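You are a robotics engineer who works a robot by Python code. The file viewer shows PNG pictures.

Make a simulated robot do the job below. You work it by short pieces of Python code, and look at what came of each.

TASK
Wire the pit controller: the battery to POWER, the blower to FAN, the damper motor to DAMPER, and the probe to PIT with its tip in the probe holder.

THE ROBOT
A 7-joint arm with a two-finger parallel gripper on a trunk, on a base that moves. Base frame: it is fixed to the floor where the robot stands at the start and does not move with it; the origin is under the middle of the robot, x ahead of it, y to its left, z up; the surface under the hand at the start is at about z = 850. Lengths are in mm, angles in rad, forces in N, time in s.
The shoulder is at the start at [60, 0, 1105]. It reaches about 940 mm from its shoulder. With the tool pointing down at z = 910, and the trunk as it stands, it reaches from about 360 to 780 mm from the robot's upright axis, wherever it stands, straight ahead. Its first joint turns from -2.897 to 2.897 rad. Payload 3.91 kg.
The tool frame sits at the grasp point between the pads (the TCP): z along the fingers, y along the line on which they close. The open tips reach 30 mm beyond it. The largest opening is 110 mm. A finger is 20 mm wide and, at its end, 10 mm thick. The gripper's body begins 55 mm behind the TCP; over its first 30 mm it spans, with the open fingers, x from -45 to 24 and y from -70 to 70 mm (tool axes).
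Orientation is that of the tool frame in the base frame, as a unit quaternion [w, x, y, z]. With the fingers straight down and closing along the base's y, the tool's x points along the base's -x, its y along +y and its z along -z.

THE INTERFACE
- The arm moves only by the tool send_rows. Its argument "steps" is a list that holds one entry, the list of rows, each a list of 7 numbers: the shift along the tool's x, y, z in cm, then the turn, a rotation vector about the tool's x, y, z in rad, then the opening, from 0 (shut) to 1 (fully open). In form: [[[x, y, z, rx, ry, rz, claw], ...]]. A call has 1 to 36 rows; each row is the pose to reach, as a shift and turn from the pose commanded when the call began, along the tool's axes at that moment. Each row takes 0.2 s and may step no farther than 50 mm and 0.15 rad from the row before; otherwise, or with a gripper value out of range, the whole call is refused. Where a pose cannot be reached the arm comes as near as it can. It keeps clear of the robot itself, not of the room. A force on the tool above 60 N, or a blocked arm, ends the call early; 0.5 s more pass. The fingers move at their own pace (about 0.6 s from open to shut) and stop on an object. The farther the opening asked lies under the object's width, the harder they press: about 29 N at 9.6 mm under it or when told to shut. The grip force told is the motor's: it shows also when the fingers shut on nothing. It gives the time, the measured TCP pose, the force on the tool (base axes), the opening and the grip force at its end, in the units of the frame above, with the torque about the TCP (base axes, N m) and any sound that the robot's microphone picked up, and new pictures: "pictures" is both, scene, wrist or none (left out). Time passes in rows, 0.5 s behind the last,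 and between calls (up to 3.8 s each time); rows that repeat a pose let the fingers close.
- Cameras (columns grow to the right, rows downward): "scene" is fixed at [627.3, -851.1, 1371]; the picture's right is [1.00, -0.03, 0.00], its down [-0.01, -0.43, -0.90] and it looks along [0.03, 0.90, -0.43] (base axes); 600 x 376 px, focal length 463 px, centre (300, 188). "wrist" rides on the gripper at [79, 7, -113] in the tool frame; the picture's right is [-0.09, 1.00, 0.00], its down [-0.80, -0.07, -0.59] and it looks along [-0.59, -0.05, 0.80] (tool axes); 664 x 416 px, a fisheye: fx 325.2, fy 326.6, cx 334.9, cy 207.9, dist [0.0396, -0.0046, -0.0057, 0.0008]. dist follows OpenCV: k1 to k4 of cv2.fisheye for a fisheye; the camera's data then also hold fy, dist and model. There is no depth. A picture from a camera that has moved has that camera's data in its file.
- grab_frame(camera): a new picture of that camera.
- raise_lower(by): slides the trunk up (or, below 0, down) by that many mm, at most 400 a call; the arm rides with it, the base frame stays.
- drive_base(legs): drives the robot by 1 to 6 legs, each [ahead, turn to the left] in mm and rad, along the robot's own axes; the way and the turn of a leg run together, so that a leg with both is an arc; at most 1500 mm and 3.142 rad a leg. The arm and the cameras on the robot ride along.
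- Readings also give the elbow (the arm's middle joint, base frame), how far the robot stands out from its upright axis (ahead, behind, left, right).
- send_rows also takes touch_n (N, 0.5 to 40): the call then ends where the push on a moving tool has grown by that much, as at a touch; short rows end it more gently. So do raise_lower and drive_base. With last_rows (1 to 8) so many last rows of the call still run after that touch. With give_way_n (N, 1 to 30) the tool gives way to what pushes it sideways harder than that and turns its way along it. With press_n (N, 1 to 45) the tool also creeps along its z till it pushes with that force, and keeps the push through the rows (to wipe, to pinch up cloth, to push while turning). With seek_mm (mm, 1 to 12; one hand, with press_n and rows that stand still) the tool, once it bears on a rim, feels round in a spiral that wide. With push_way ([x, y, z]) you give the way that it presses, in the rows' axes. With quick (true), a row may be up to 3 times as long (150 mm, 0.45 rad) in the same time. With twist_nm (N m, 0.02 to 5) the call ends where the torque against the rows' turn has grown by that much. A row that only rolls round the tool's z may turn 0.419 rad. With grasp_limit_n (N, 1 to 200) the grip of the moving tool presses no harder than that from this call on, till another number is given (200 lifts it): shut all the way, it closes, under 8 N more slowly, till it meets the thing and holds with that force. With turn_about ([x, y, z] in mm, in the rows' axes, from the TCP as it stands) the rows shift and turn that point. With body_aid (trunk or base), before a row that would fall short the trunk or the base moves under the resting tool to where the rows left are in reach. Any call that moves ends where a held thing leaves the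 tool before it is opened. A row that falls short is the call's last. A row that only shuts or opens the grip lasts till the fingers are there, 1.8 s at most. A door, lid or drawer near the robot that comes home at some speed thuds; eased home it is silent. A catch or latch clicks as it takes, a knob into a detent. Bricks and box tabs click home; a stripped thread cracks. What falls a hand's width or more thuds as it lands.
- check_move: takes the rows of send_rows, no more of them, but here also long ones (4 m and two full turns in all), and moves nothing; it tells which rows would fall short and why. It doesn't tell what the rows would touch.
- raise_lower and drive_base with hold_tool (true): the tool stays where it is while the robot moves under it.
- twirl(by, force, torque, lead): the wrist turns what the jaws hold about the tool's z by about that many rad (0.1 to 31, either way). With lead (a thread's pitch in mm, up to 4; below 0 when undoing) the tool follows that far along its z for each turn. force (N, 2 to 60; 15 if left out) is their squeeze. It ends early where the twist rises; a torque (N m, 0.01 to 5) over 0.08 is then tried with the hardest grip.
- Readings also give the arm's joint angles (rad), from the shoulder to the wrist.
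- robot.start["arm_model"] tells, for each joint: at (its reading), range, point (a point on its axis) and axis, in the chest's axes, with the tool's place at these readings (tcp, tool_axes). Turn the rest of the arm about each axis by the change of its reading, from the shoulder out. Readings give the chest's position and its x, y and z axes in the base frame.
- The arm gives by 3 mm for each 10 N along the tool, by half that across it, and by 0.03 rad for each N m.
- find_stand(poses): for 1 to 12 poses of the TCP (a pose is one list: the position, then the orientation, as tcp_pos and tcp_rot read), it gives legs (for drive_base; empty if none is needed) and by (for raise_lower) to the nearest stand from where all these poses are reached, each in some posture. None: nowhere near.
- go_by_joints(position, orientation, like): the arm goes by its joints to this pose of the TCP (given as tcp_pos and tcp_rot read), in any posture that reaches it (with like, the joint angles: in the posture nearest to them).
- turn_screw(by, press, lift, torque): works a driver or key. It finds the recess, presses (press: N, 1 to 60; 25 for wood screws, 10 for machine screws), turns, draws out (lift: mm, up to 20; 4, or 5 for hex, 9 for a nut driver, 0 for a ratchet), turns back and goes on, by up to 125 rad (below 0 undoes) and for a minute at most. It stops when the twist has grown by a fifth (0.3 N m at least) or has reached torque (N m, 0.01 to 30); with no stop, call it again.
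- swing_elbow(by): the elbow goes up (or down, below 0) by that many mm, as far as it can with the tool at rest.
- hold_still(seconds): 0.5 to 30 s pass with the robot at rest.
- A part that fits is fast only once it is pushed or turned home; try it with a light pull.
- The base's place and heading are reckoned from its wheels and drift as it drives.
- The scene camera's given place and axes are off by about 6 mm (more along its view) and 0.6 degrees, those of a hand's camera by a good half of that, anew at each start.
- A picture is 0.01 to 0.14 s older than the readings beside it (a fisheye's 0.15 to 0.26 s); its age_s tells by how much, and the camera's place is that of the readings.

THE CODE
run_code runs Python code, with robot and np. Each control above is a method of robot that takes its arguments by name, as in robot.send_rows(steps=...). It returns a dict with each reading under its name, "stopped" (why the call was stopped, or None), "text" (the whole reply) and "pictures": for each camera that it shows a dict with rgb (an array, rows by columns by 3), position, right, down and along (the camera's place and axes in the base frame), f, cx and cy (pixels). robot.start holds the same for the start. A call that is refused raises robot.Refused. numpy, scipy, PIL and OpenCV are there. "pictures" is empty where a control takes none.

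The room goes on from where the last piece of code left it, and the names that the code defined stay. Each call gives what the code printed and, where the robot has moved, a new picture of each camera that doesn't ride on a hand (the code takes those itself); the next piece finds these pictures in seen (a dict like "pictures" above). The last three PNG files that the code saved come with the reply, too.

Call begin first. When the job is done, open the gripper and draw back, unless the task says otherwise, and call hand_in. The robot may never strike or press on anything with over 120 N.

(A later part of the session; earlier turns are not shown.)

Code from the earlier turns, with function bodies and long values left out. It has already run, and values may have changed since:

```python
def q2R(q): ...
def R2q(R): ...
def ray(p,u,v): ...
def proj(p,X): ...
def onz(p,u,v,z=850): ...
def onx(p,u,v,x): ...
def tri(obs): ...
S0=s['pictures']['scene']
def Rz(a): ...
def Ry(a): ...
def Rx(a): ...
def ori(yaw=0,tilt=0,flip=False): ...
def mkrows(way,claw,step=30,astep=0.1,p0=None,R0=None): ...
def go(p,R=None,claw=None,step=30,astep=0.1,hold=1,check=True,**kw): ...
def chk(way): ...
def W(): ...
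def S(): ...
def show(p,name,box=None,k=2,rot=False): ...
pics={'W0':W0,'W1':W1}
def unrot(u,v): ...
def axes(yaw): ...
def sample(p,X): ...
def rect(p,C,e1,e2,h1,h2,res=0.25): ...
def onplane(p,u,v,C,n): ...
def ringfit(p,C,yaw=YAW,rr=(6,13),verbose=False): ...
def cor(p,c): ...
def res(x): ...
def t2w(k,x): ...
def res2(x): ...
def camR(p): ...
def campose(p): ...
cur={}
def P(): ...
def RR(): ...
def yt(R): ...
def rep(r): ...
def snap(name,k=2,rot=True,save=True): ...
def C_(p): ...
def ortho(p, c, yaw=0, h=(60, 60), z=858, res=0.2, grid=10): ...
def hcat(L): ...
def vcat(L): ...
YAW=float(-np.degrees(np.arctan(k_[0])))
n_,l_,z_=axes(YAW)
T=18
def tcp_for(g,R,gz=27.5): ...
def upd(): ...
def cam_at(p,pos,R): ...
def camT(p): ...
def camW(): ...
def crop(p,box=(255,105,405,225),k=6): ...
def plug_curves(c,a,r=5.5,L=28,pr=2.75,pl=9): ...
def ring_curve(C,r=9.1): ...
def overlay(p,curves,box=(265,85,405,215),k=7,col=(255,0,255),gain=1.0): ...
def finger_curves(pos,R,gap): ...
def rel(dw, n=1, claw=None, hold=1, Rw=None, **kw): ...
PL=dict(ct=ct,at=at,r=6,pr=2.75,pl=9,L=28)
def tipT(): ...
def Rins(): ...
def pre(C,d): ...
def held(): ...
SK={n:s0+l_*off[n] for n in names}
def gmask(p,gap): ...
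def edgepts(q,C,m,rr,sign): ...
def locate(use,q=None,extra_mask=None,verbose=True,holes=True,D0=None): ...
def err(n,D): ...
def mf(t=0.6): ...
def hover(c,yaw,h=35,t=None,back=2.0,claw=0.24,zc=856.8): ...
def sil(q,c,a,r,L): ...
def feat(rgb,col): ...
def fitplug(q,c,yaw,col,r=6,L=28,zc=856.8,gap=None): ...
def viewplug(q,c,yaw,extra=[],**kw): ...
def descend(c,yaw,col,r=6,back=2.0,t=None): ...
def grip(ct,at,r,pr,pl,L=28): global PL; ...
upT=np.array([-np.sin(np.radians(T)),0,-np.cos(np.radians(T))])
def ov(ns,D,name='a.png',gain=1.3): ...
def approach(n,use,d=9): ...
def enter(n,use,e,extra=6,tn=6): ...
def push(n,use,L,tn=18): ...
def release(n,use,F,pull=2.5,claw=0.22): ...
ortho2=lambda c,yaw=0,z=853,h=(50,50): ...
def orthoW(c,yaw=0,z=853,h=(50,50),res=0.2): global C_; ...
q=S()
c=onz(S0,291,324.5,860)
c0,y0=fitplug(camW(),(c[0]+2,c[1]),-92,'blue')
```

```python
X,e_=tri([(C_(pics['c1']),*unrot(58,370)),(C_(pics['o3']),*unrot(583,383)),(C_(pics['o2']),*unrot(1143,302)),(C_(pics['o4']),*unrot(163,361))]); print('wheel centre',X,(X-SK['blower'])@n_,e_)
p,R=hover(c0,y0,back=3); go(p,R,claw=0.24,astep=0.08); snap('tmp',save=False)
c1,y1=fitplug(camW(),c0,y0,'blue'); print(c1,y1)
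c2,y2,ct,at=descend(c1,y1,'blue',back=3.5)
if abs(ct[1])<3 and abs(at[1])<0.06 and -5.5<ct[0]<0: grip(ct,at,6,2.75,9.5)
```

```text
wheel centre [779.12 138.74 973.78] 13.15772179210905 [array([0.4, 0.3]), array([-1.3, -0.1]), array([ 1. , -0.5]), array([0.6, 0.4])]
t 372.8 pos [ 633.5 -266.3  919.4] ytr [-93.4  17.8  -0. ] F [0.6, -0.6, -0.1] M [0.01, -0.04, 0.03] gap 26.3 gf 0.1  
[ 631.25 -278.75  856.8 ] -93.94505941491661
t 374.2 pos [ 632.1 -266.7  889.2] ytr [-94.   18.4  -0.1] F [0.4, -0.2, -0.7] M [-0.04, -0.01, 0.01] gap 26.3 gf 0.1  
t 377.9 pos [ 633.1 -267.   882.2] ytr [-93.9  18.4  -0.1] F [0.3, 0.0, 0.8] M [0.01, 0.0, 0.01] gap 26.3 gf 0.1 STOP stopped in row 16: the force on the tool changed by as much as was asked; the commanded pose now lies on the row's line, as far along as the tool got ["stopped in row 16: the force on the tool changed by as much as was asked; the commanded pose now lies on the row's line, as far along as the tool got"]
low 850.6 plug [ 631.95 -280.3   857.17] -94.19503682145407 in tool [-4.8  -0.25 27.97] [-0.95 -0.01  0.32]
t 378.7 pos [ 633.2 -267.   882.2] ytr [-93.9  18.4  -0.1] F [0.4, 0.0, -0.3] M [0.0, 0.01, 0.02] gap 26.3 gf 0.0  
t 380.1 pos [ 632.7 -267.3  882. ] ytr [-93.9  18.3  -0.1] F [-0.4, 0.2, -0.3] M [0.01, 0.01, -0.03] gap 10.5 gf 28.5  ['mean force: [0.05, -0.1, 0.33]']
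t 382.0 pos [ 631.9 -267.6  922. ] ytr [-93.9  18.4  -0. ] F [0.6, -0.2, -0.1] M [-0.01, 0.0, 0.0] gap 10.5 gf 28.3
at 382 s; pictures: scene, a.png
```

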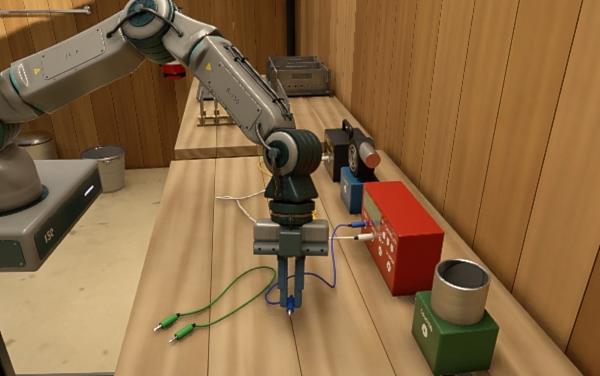

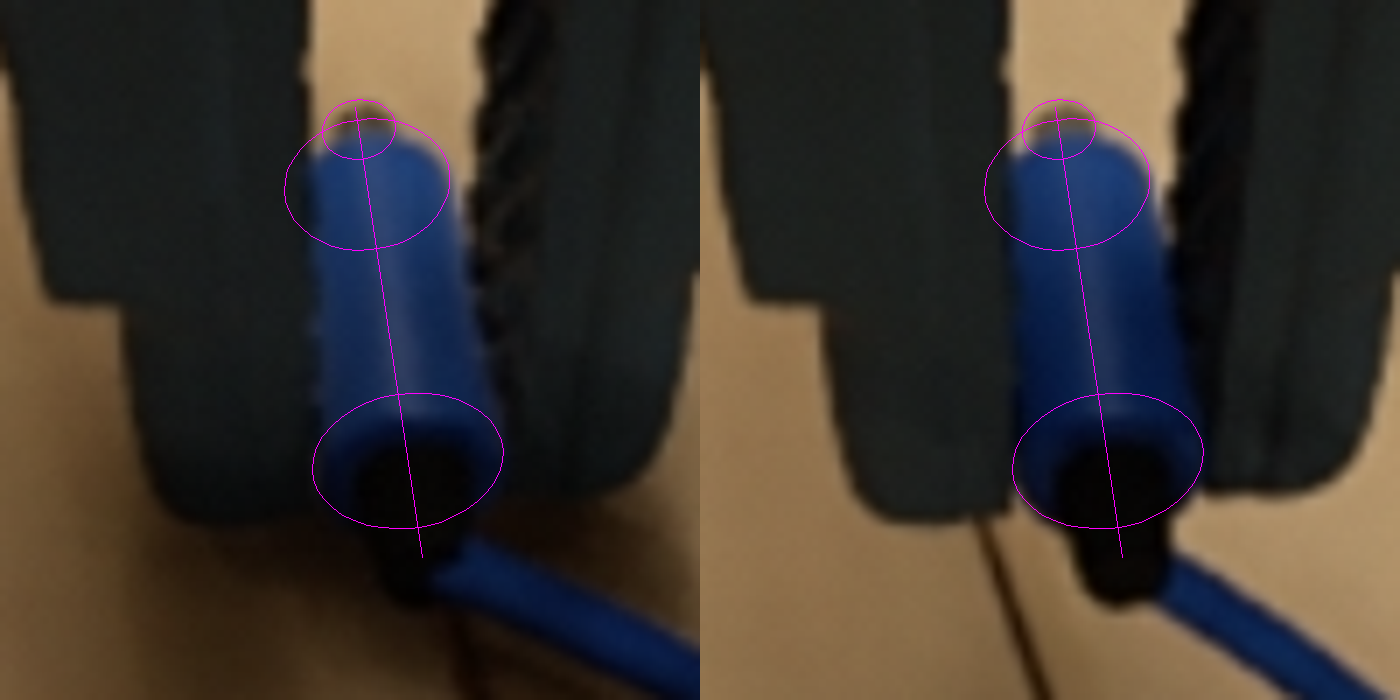

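```python
BASE=np.array([-2.4,0,27.29])+upT*0.7
PL['ct']=BASE+PL['at']*0.1
go((590,-230,1100),ori(-50,T),step=12,astep=0.06)
go((510,-40,1170),ori(YAW,T),step=12,astep=0.06)
show(S(),'s0.png',box=(140,76,500,376),k=3)
go((500,110,1030),ori(YAW,T),step=12)
p,R=pre(SK['blower'],80); go(p+[0,0,35],R,step=12)
p,R=pre(SK['blower'],22); go(p,R,step=10); snap('i5')
D=locate(['blower']); e=err('blower',D)
ov(['blower'],D)
```

```text
t 386.0 pos [ 590.8 -229.5 1099.5] ytr [-50.3  18.    0.1] F [-1.4, 0.2, 0.4] M [-0.03, -0.01, 0.0] gap 10.5 gf 29.4  
t 390.8 pos [ 508.   -41.9 1172.3] ytr [ 6.9 18.1  0. ] F [0.2, 0.2, 0.1] M [0.0, 0.0, -0.02] gap 10.5 gf 28.9  
t 395.0 pos [ 499.8  110.2 1029.8] ytr [ 6.9 18.2  0. ] F [-0.8, -0.8, 0.0] M [0.02, -0.01, 0.0] gap 10.5 gf 28.5  
t 398.6 pos [651.3 124.8 954.9] ytr [ 6.9 18.  -0. ] F [-0.1, 0.3, -0.5] M [0.0, -0.04, 0.01] gap 10.5 gf 28.8  
t 400.6 pos [710.6 130.6 919.8] ytr [ 6.8 18.4  0.4] F [-0.8, 0.2, 0.2] M [-0.01, 0.0, 0.0] gap 10.5 gf 29.0  
D(n,l,z) [-0.25  0.46 -0.43] dr -0.0 rms 0.12 [('blower', 46, 0, 9.09), ('blower', 46, 1, 3.32)]
socket - tip (n,l,z): [21.1   0.35  0.43] axis err deg (l,z) [0.07 0.05]
at 401 s; pictures: scene, s0.png, i5.png, a.png
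```

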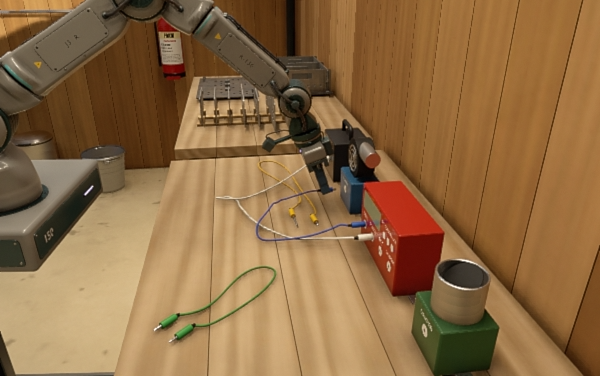

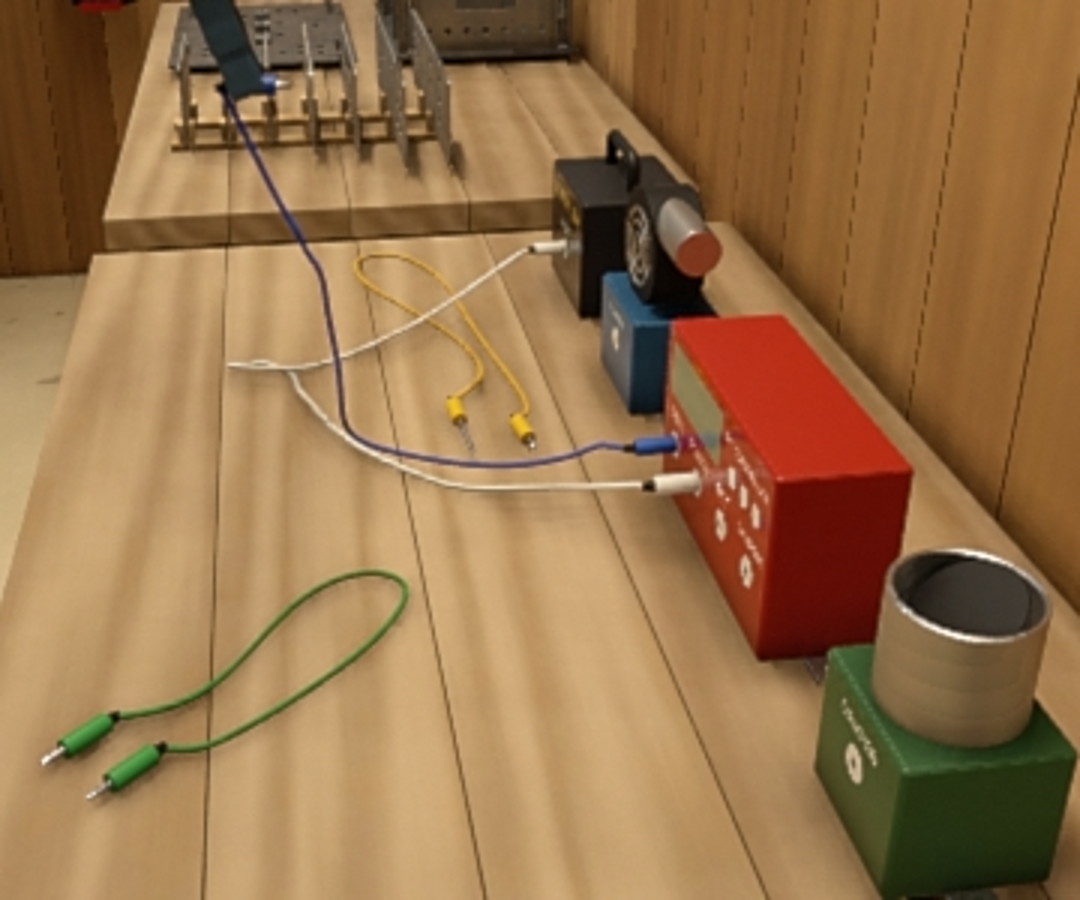

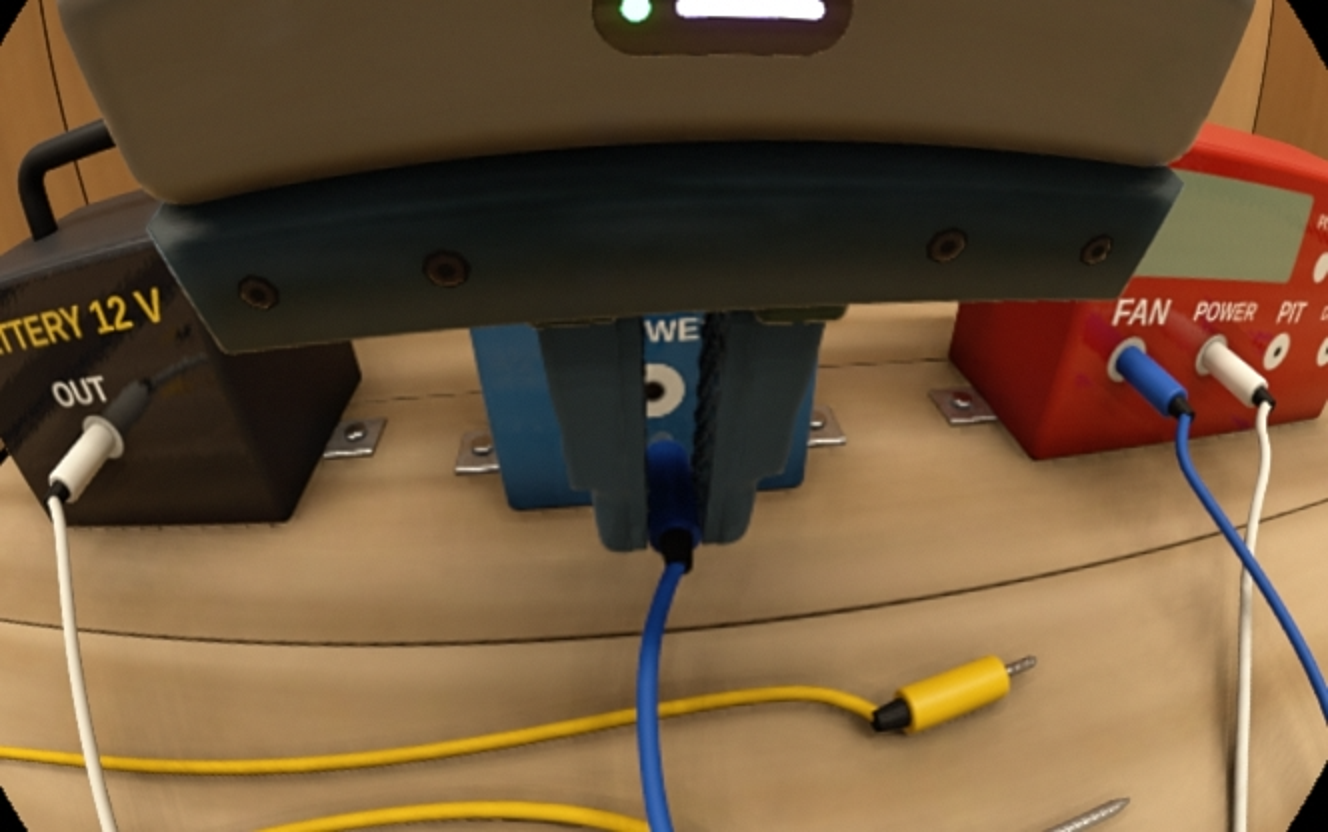

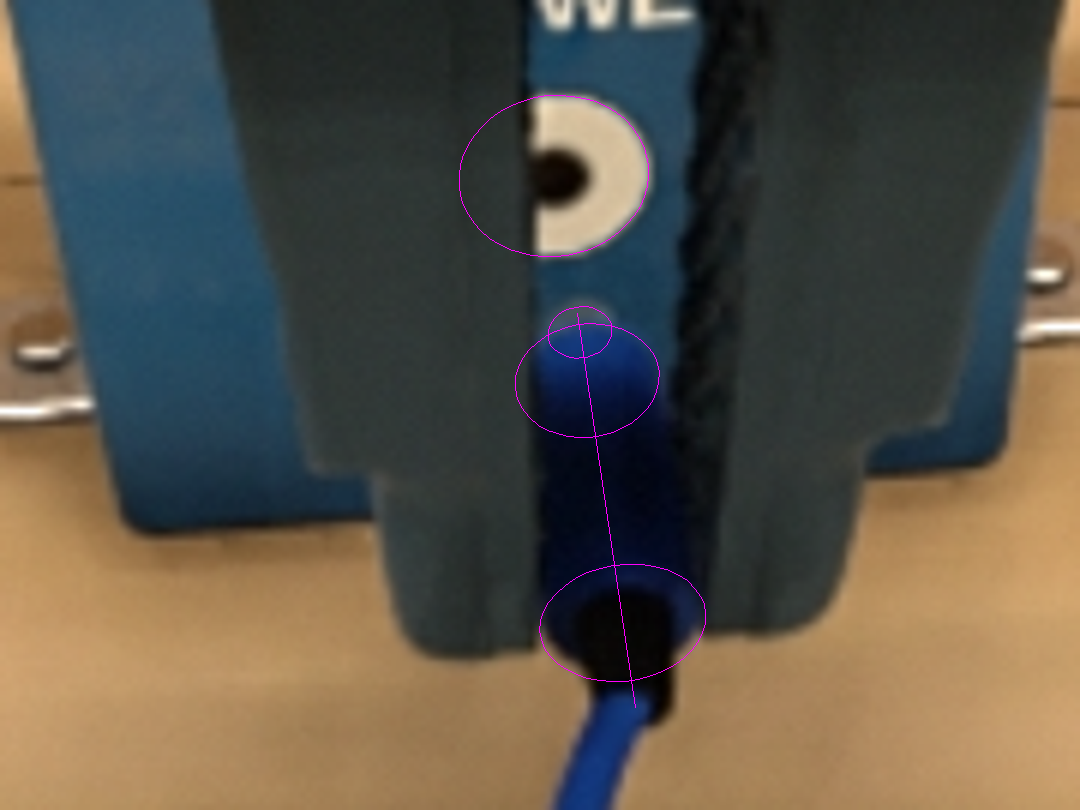

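```python
D=locate(['blower']); e=err('blower',D)
rel(e-n_*12,n=4); snap('tmp',save=False)
D=locate(['blower']); e=err('blower',D); Dk=D.copy()
rel(e-n_*(e@n_)+n_*((e@n_)-4),n=3)
rel(n_*14.5,n=21,hold=0,touch_n=6); mf(); e=err('blower',Dk)
if e@n_<-2.3:
    rel(n_*(e@n_+9.5+6.8),n=20,hold=0,touch_n=18); F=mf(); e=err('blower',Dk)
ov(['blower'],Dk,gain=1.6)
```

```text
D(n,l,z) [-0.25  0.46 -0.43] dr -0.0 rms 0.12 [('blower', 46, 0, 9.09), ('blower', 46, 1, 3.32)]
socket - tip (n,l,z): [21.1   0.35  0.43] axis err deg (l,z) [0.07 0.05]
t 402.1 pos [718.8 132.1 920.6] ytr [ 6.9 18.4  0.3] F [-0.3, -0.1, -0.3] M [-0.01, 0.01, 0.0] gap 10.5 gf 29.0  
D(n,l,z) [-0.45  0.62 -0.61] dr -0.0 rms 0.39 [('blower', 34, 0, 9.1), ('blower', 54, 1, 3.39)]
socket - tip (n,l,z): [12.55  0.04 -0.48] axis err deg (l,z) [0.1  0.04]
t 403.5 pos [728.3 131.9 920.8] ytr [ 6.8 18.4  0.4] F [-0.4, 0.2, -1.2] M [0.0, 0.03, 0.02] gap 10.5 gf 28.6  
t 407.1 pos [734.4 134.2 920.3] ytr [ 6.8 18.5  0.4] F [-0.6, 0.3, -0.8] M [0.01, 0.02, 0.05] gap 10.5 gf 29.4 STOP stopped in row 15: the force on the tool changed by as much as was asked; the commanded pose now lies on the row's line, as far along as the tool got ["stopped in row 15: the force on the tool changed by as much as was asked; the commanded pose now lies on the row's line, as far along as the tool got"]
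mean F (n,l,z) [-1.15  0.33  0.04] M [-0.01, 0.03, -0.01] []
socket - tip (n,l,z): [-3.14 -0.12 -0.22] axis err deg (l,z) [0.08 0.07]
t 411.9 pos [742.  134.2 921.2] ytr [ 7.  17.5  0.5] F [-18.2, -0.4, 1.0] M [0.01, 0.3, 0.02] gap 10.5 gf 28.8  ['heard: snap']
mean F (n,l,z) [-16.95   1.31   1.52] M [0.01, 0.36, 0.04] []
socket - tip (n,l,z): [-10.38   0.65  -0.57] axis err deg (l,z) [ 0.27 -0.85]
at 413 s; pictures: scene, a.png
```

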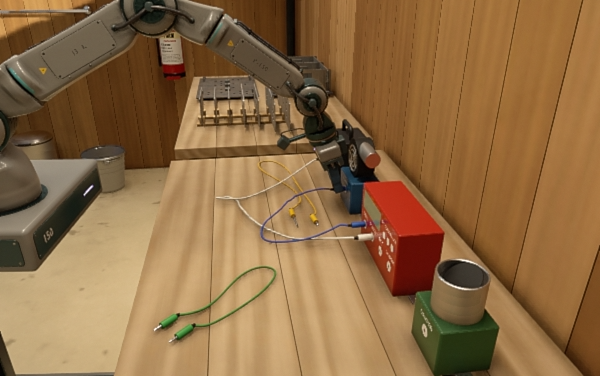

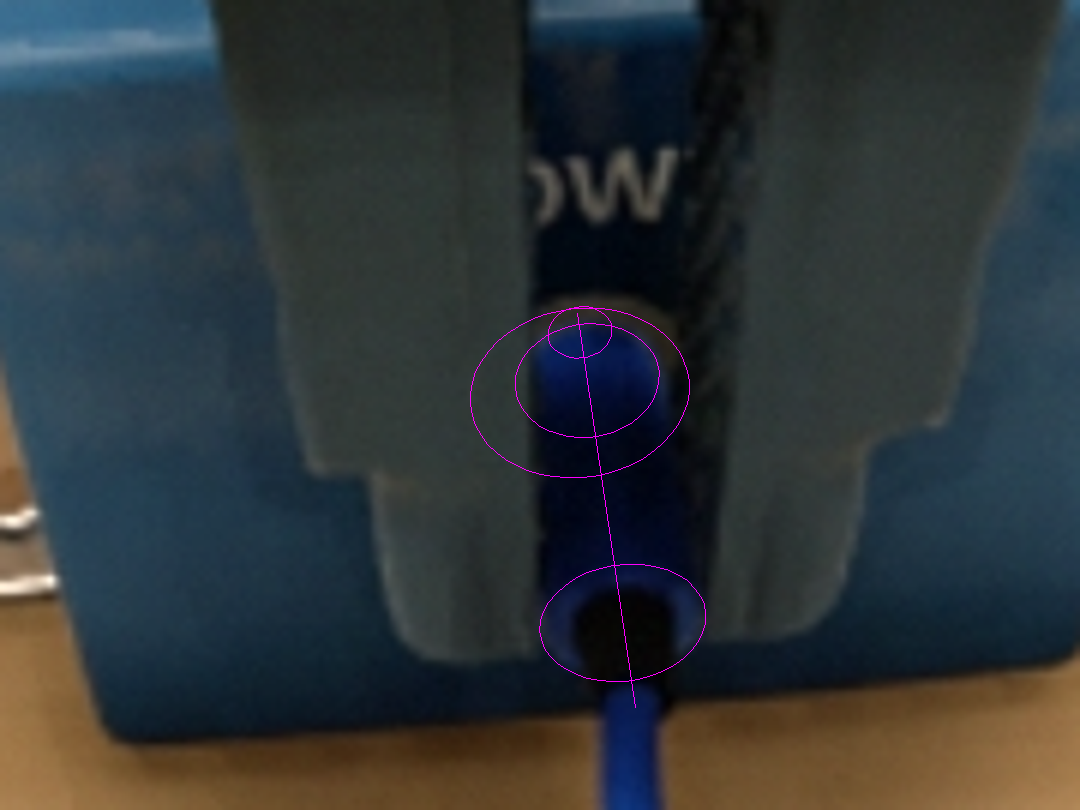

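```python
release('blower',None,F); snap('o5')
go((560,-100,1020),ori(-20,5),claw=0.7)
go((465,-275,945),ori(-40,0)); snap('g3')
cg1,yg1=fitplug(camW(),(436.7,-263.7),-130,'green',r=5.5); cg2,yg2=fitplug(camW(),(466.5,-288.5),-130,'green',r=5.5); print(cg1,yg1,cg2,yg2)
hcat([viewplug(camW(),cg1,yg1,r=5.5,pr=1.75,pl=14),viewplug(camW(),cg2,yg2,r=5.5,pr=1.75,pl=14)]).save('a.png')
```

```text
t 413.8 pos [740.8 134.2 920.6] ytr [ 7.  18.3  0.5] F [-2.9, 1.4, 1.4] M [-0.02, 0.07, 0.07] gap 10.5 gf 29.0  
mean F (n,l,z) [-2.47  1.42  1.75] M [0.05, -0.01, 0.06] []
t 415.1 pos [740.5 134.  920.6] ytr [ 7.  18.8  0.5] F [1.2, 2.4, 1.4] M [0.08, -0.06, 0.04] gap 10.5 gf 29.2  
mean F (n,l,z) [1.71 1.7  2.09] M [0.04, -0.08, 0.06] []
t 416.2 pos [740.5 134.  920.6] ytr [ 7.1 18.9  0.4] F [1.9, 1.9, 1.6] M [0.04, -0.1, 0.09] gap 10.5 gf 29.1  
t 417.4 pos [739.9 133.2 921. ] ytr [ 6.7 18.4  0.2] F [-0.9, 0.0, -0.9] M [0.02, 0.0, -0.02] gap 24.7 gf 0.0  ['mean force: [0.16, 0.64, 0.07]']
t 418.8 pos [728.6 132.4 954.7] ytr [ 6.7 18.5  0.3] F [0.1, 0.0, 0.4] M [0.02, -0.02, -0.01] gap 24.7 gf 0.1  
t 419.8 pos [699.  129.2 974.3] ytr [ 6.8 24.8 -0.2] F [-0.8, -0.4, 0.1] M [-0.03, -0.02, 0.0] gap 24.7 gf 0.1  
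t 422.9 pos [ 559.7  -98.9 1020.6] ytr [-19.9   5.1   0.2] F [-0.3, -0.3, 0.1] M [0.01, 0.0, 0.0] gap 77.0 gf 0.0  
t 424.9 pos [ 465.2 -275.5  944.3] ytr [-39.9  -0.2  -0.2] F [0.6, 0.7, 0.0] M [0.01, 0.02, 0.02] gap 77.0 gf 0.1  
[ 437.55 -264.8   856.8 ] -130.55257186846745 [ 467.   -290.16  856.8 ] -130.45129546564388
at 425 s; pictures: scene, o5.png, g3.png, a.png
```

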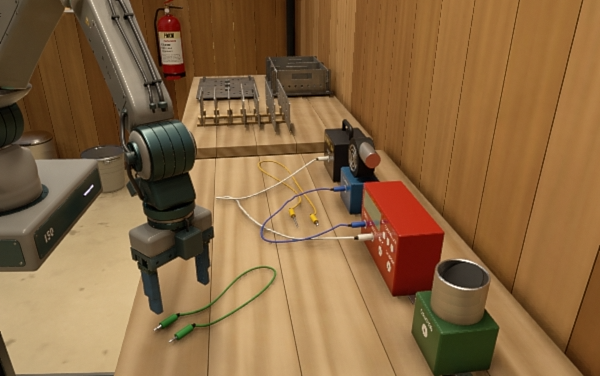

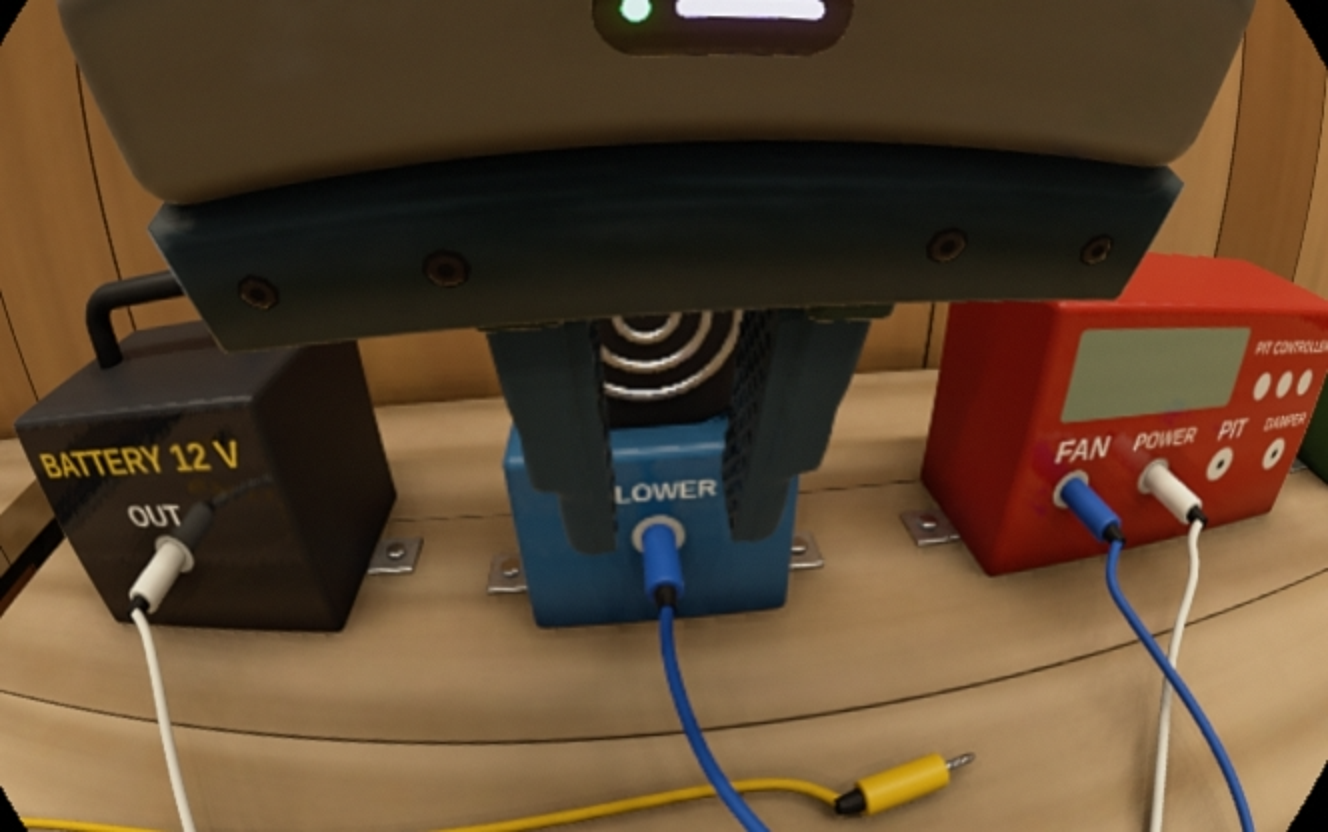

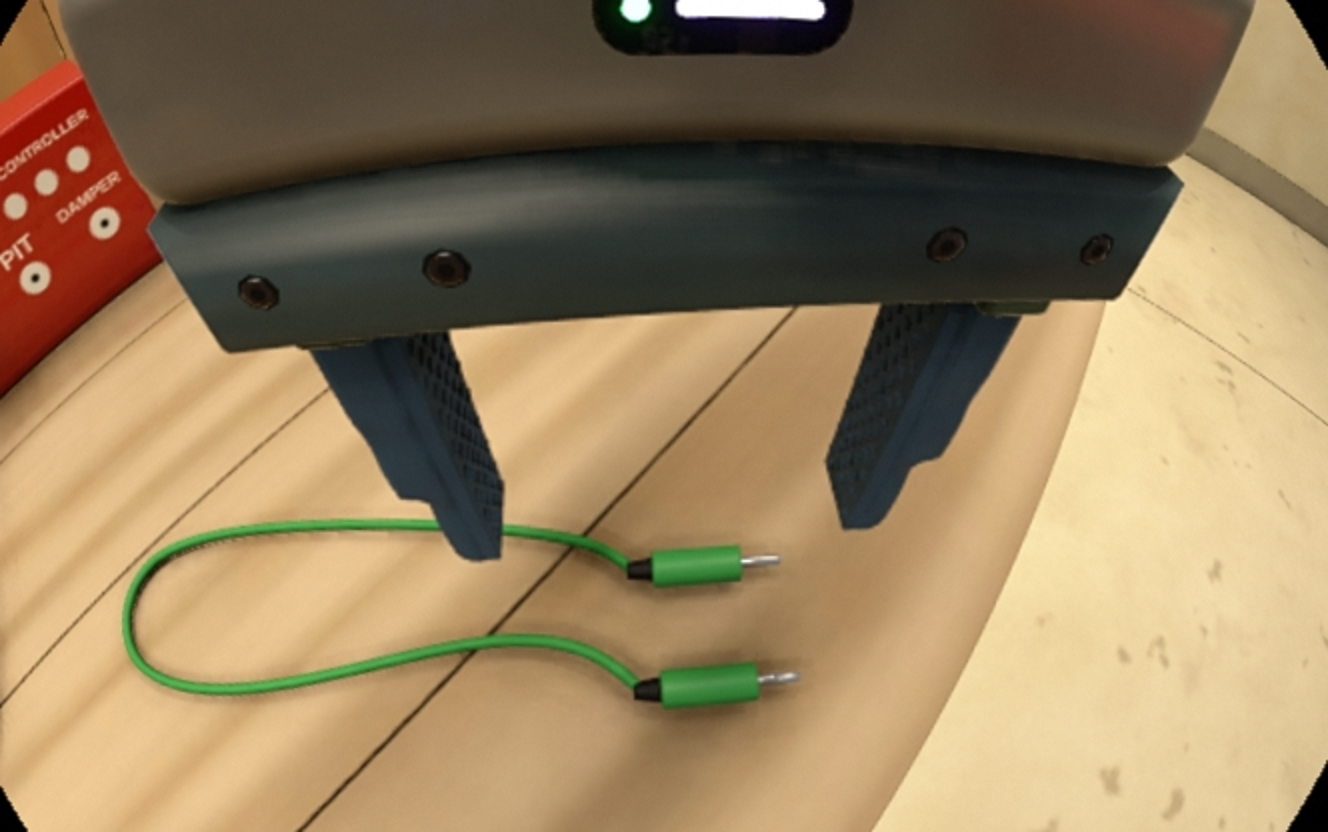

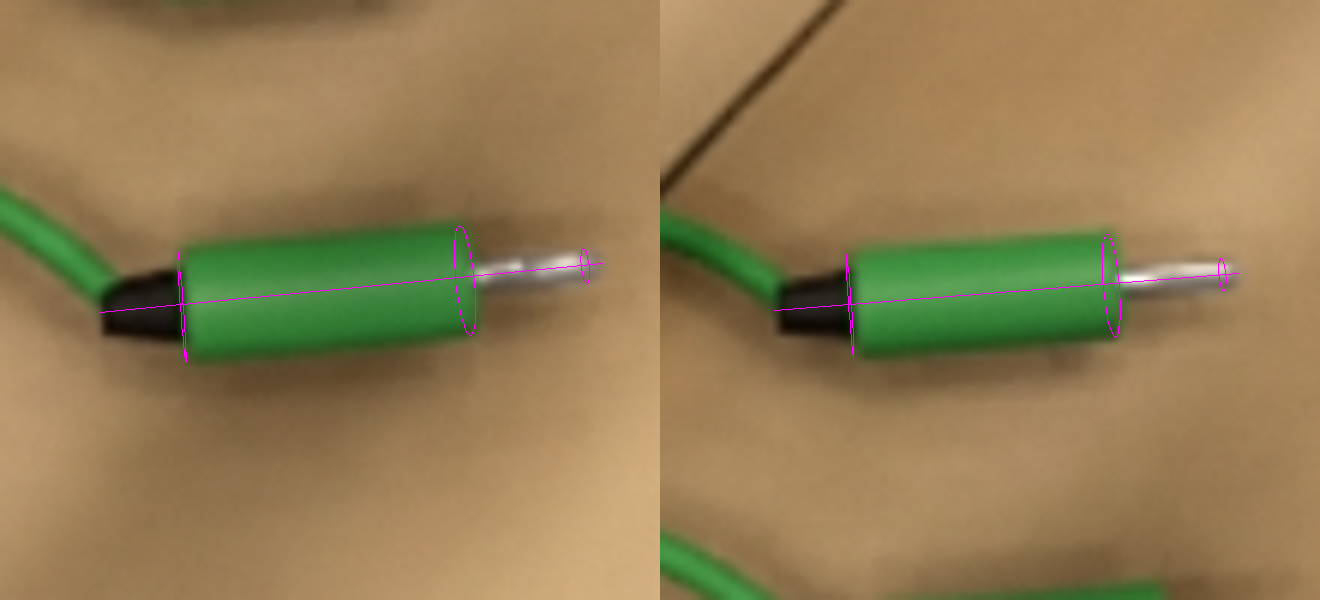

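```python
p,R=hover(cg1,yg1,back=3); go(p,R,claw=0.23,astep=0.08); snap('tmp',save=False)
c1,y1=fitplug(camW(),cg1,yg1,'green',r=5.5,zc=856.3); print(c1,y1)
c2,y2,ct,at=descend(c1,y1,'green',r=5.5,back=2.5)
if abs(ct[1])<3 and abs(at[1])<0.06 and -5.5<ct[0]<0: grip(ct,at,5.5,1.75,14)
```

```text
t 430.0 pos [ 443.5 -255.9  918.8] ytr [-130.9   17.8   -0. ] F [0.4, -0.1, 0.5] M [0.02, 0.03, 0.0] gap 25.6 gf 0.0  
[ 435.6  -265.53  856.3 ] -130.7284826168626
t 431.6 pos [ 444.1 -257.4  888.7] ytr [-130.9   18.2    0.2] F [0.2, -1.1, -1.5] M [0.0, 0.0, -0.02] gap 25.6 gf 0.1  
t 434.5 pos [ 444.3 -257.5  881.4] ytr [-130.9   18.2    0.1] F [-1.0, -0.4, 0.1] M [0.0, 0.02, -0.02] gap 25.6 gf 0.0 STOP stopped in row 12: the force on the tool changed by as much as was asked; the commanded pose now lies on the row's line, as far along as the tool got ["stopped in row 12: the force on the tool changed by as much as was asked; the commanded pose now lies on the row's line, as far along as the tool got"]
low 849.8 plug [ 436.64 -265.69  855.87] -130.5694389076947 in tool [-2.61 -0.43 27.73] [-0.95  0.01  0.31]
t 435.3 pos [ 444.2 -257.5  881.4] ytr [-130.9   18.2    0.1] F [0.4, 0.6, 0.3] M [-0.03, -0.04, 0.03] gap 25.5 gf 0.0  
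t 436.7 pos [ 444.3 -257.4  881.4] ytr [-130.9   18.3    0. ] F [0.2, -1.5, 0.3] M [-0.01, 0.03, -0.04] gap 10.6 gf 28.4  ['mean force: [-0.15, -0.01, 0.41]']
t 438.6 pos [ 443.3 -256.3  923.4] ytr [-130.8   18.2    0.2] F [0.2, -0.9, 0.9] M [0.01, -0.01, -0.03] gap 10.6 gf 29.0
at 439 s; pictures: scene, a.png
```

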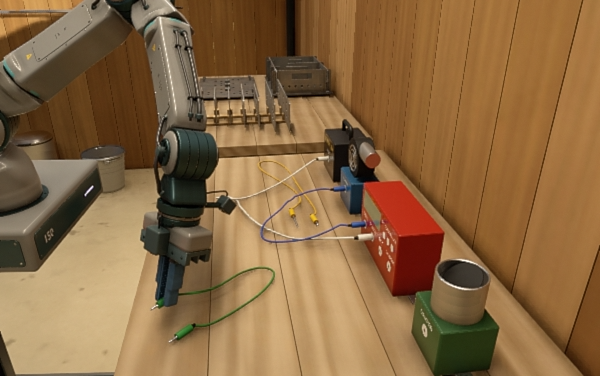

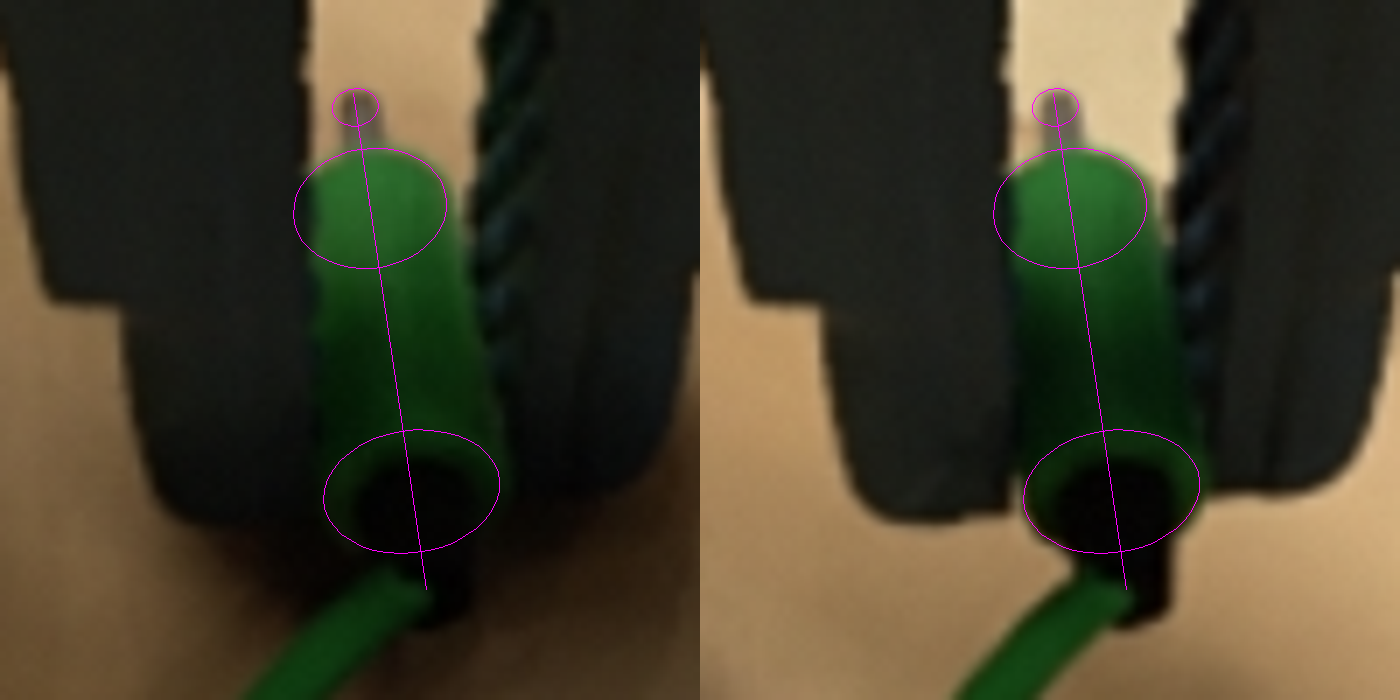

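```python
PL.update(r=6); PL['ct']=BASE+PL['at']*(-1.9)
go((520,-225,1010),ori(-100,T),step=10,astep=0.06)
go((640,-220,1130),ori(-30,T),step=10,astep=0.06)
show(S(),'s0.png',box=(100,76,500,376),k=2)
go((720,-220,1180),ori(YAW,T),step=10,astep=0.06)
show(S(),'s.png',box=(100,76,500,376),k=2)
snap('tmp',save=False); overlay(camT(cur['w']),held(),box=(285,115,385,215),gain=1.3).save('a.png')
```

```text
t 442.0 pos [ 520.1 -226.2 1010.5] ytr [-99.8  17.9   0. ] F [0.4, 0.2, -1.3] M [0.0, 0.01, 0.02] gap 10.6 gf 29.0  
t 446.6 pos [ 640.  -220.5 1129.5] ytr [-30.3  18.3   0.3] F [-0.6, -0.2, -0.4] M [-0.01, 0.0, -0.04] gap 10.6 gf 29.2  
t 449.4 pos [ 719.9 -219.  1179.1] ytr [ 6.7 17.8  0. ] F [0.0, -0.6, -0.7] M [-0.02, -0.01, 0.01] gap 10.6 gf 29.3
at 450 s; pictures: scene, s0.png, s.png, a.png
```

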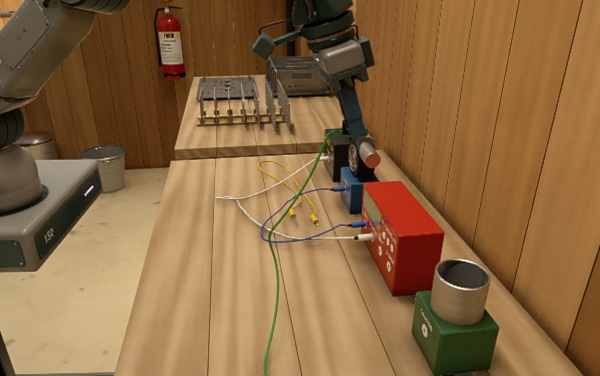

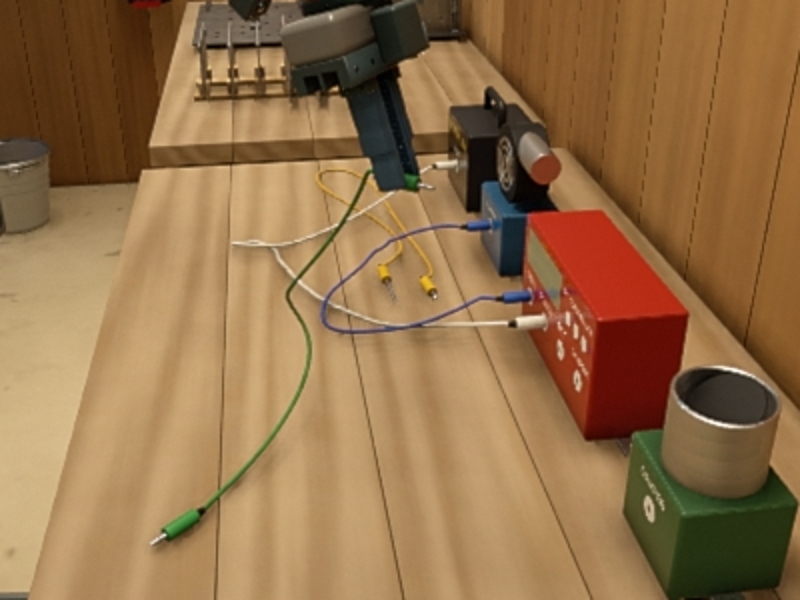

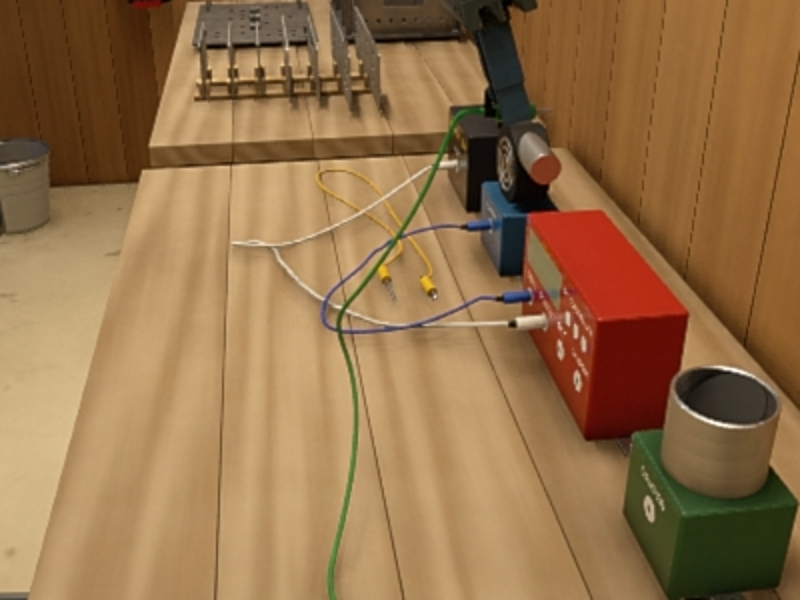

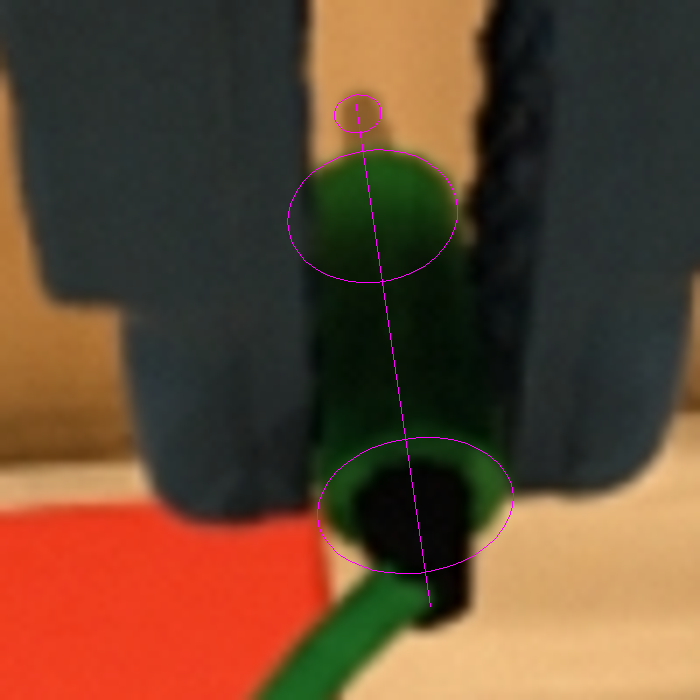

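```python
go((700,-195,1020),ori(YAW,T),step=10)
p,R=pre(SK['DAMPER'],45); go(p+[0,0,15],R,step=10)
p,R=pre(SK['DAMPER'],20); go(p,R,step=10); snap('i6')
use=['PIT','DAMPER','damper']
D=locate(use); e=err('DAMPER',D)
ov(['DAMPER'],D)
```

```text
t 454.5 pos [ 699.3 -195.5 1019.8] ytr [ 7.2 17.7 -0. ] F [-1.1, 0.1, -0.2] M [0.02, 0.03, -0.01] gap 10.6 gf 28.8  
t 456.9 pos [ 723.9 -190.   936.4] ytr [ 6.8 18.7  0.4] F [-0.2, 0.2, -0.1] M [-0.03, 0.04, 0.0] gap 10.6 gf 28.7  
t 458.0 pos [ 746.5 -186.6  920.9] ytr [ 6.7 18.1 -0.1] F [0.6, 0.1, -0.1] M [0.01, 0.01, 0.0] gap 10.6 gf 28.5  
D(n,l,z) [0.77 0.12 0.35] dr -0.0 rms 0.17 [('PIT', 59, 0, 9.1), ('PIT', 90, 1, 2.31), ('DAMPER', 46, 0, 9.1), ('DAMPER', 50, 1, 2.3), ('damper', 90, 0, 9.11), ('damper', 90, 1, 2.21)]
socket - tip (n,l,z): [21.39 -0.27  0.57] axis err deg (l,z) [-0.04 -0.19]
at 459 s; pictures: scene, i6.png, a.png
```

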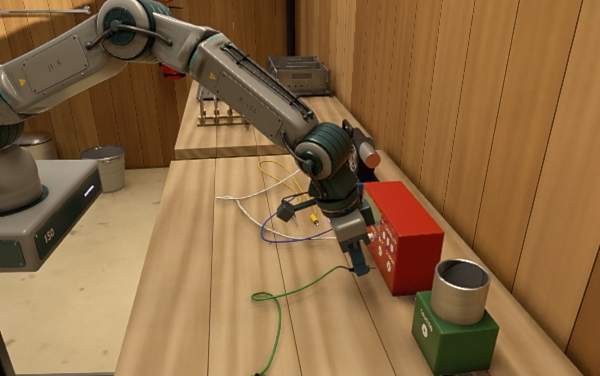

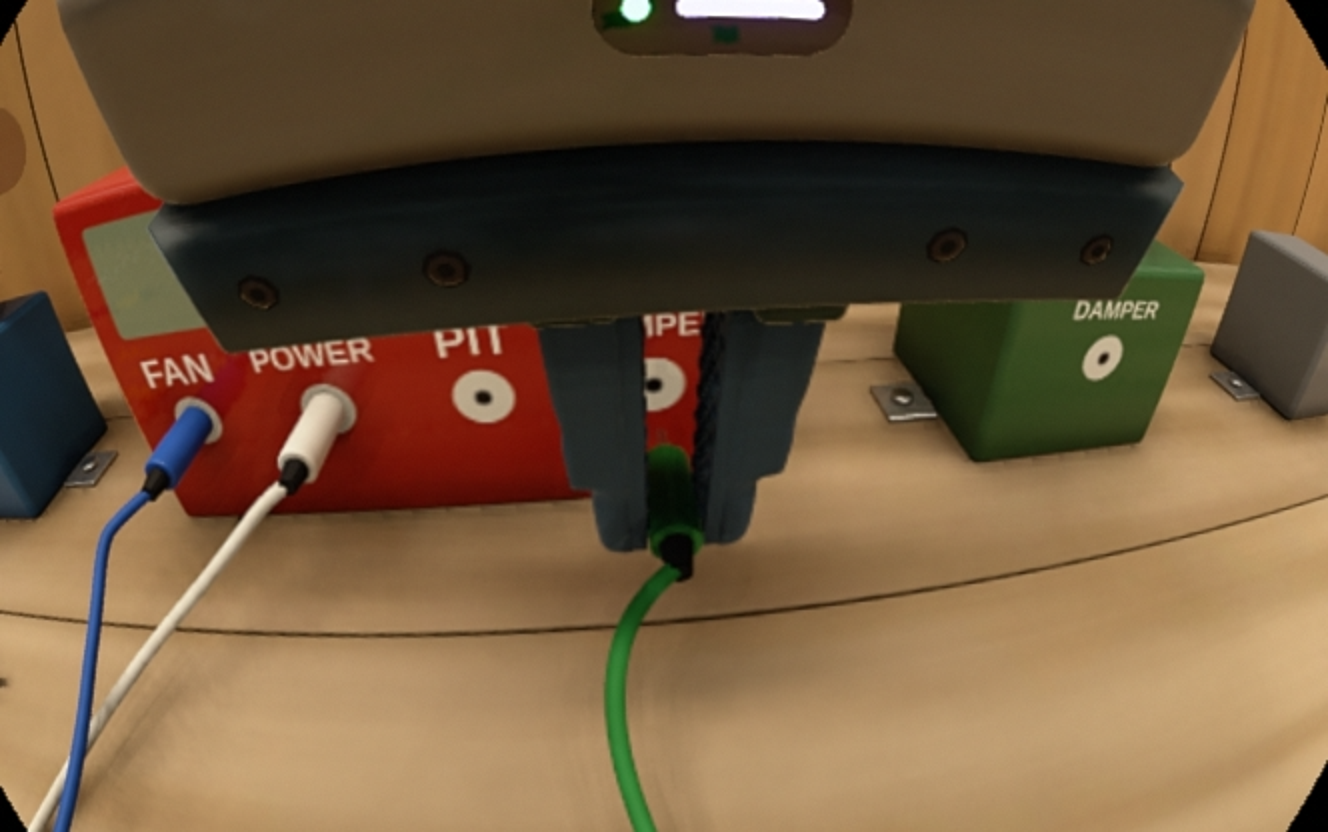

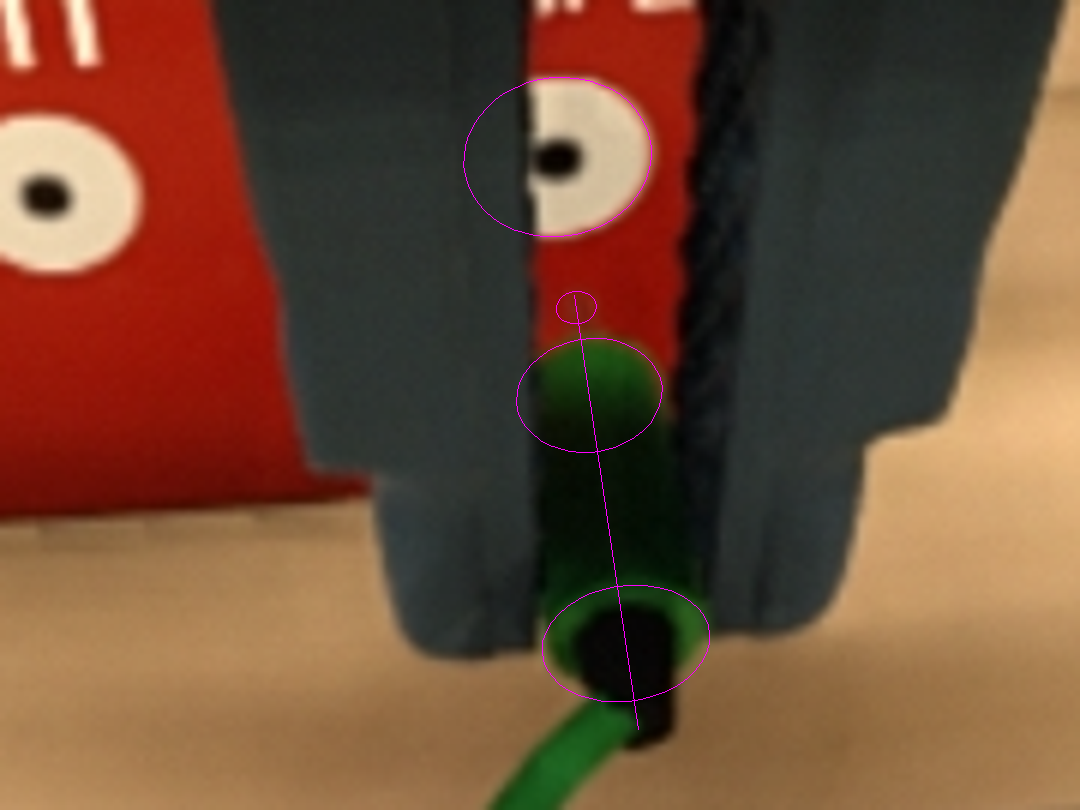

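```python
BIAS=-0.1*l_+0.3*z_
rel(e-BIAS-n_*9,n=4); snap('tmp',save=False)
D=locate(use); e=err('DAMPER',D)
D,e=enter('DAMPER',['PIT','damper'],e-BIAS,tn=5)
ov(['DAMPER'],D,gain=1.6)
```

```text
t 459.6 pos [ 759.1 -185.4  921.4] ytr [ 6.7 18.1 -0.1] F [0.6, 0.1, -0.1] M [0.01, 0.05, -0.03] gap 10.6 gf 29.2  
D(n,l,z) [-0.37  0.59  0.48] dr 0.0 rms 0.19 [('PIT', 84, 0, 9.11), ('PIT', 90, 1, 2.38), ('DAMPER', 34, 0, 9.1), ('DAMPER', 52, 1, 2.45), ('damper', 90, 0, 9.06), ('damper', 90, 1, 2.24)]
socket - tip (n,l,z): [8.4  0.59 0.12] axis err deg (l,z) [ 0.01 -0.16]
t 460.9 pos [ 762.3 -184.8  920.1] ytr [ 6.7 18.  -0.1] F [-0.2, -0.3, -0.6] M [0.01, 0.04, 0.02] gap 10.6 gf 29.2  
t 465.0 pos [ 773.5 -183.2  920.6] ytr [ 6.8 18.1 -0. ] F [2.0, -0.8, 1.1] M [0.0, -0.09, 0.0] gap 10.6 gf 28.9 STOP stopped in row 18: the force on the tool changed by as much as was asked; the commanded pose now lies on the row's line, as far along as the tool got ["stopped in row 18: the force on the tool changed by as much as was asked; the commanded pose now lies on the row's line, as far along as the tool got"]
mean F (n,l,z) [ 2.94 -0.55  0.5 ] M [-0.01, -0.09, 0.0] []
D(n,l,z) [ 0.57  0.46 -0.26] dr 0.02 rms 0.14 [('PIT', 90, 0, 9.15), ('damper', 90, 0, 9.1)]
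socket - tip (n,l,z): [-5.88 -0.22  0.11] axis err deg (l,z) [ 0.01 -0.19]
at 466 s; pictures: scene, a.png
```

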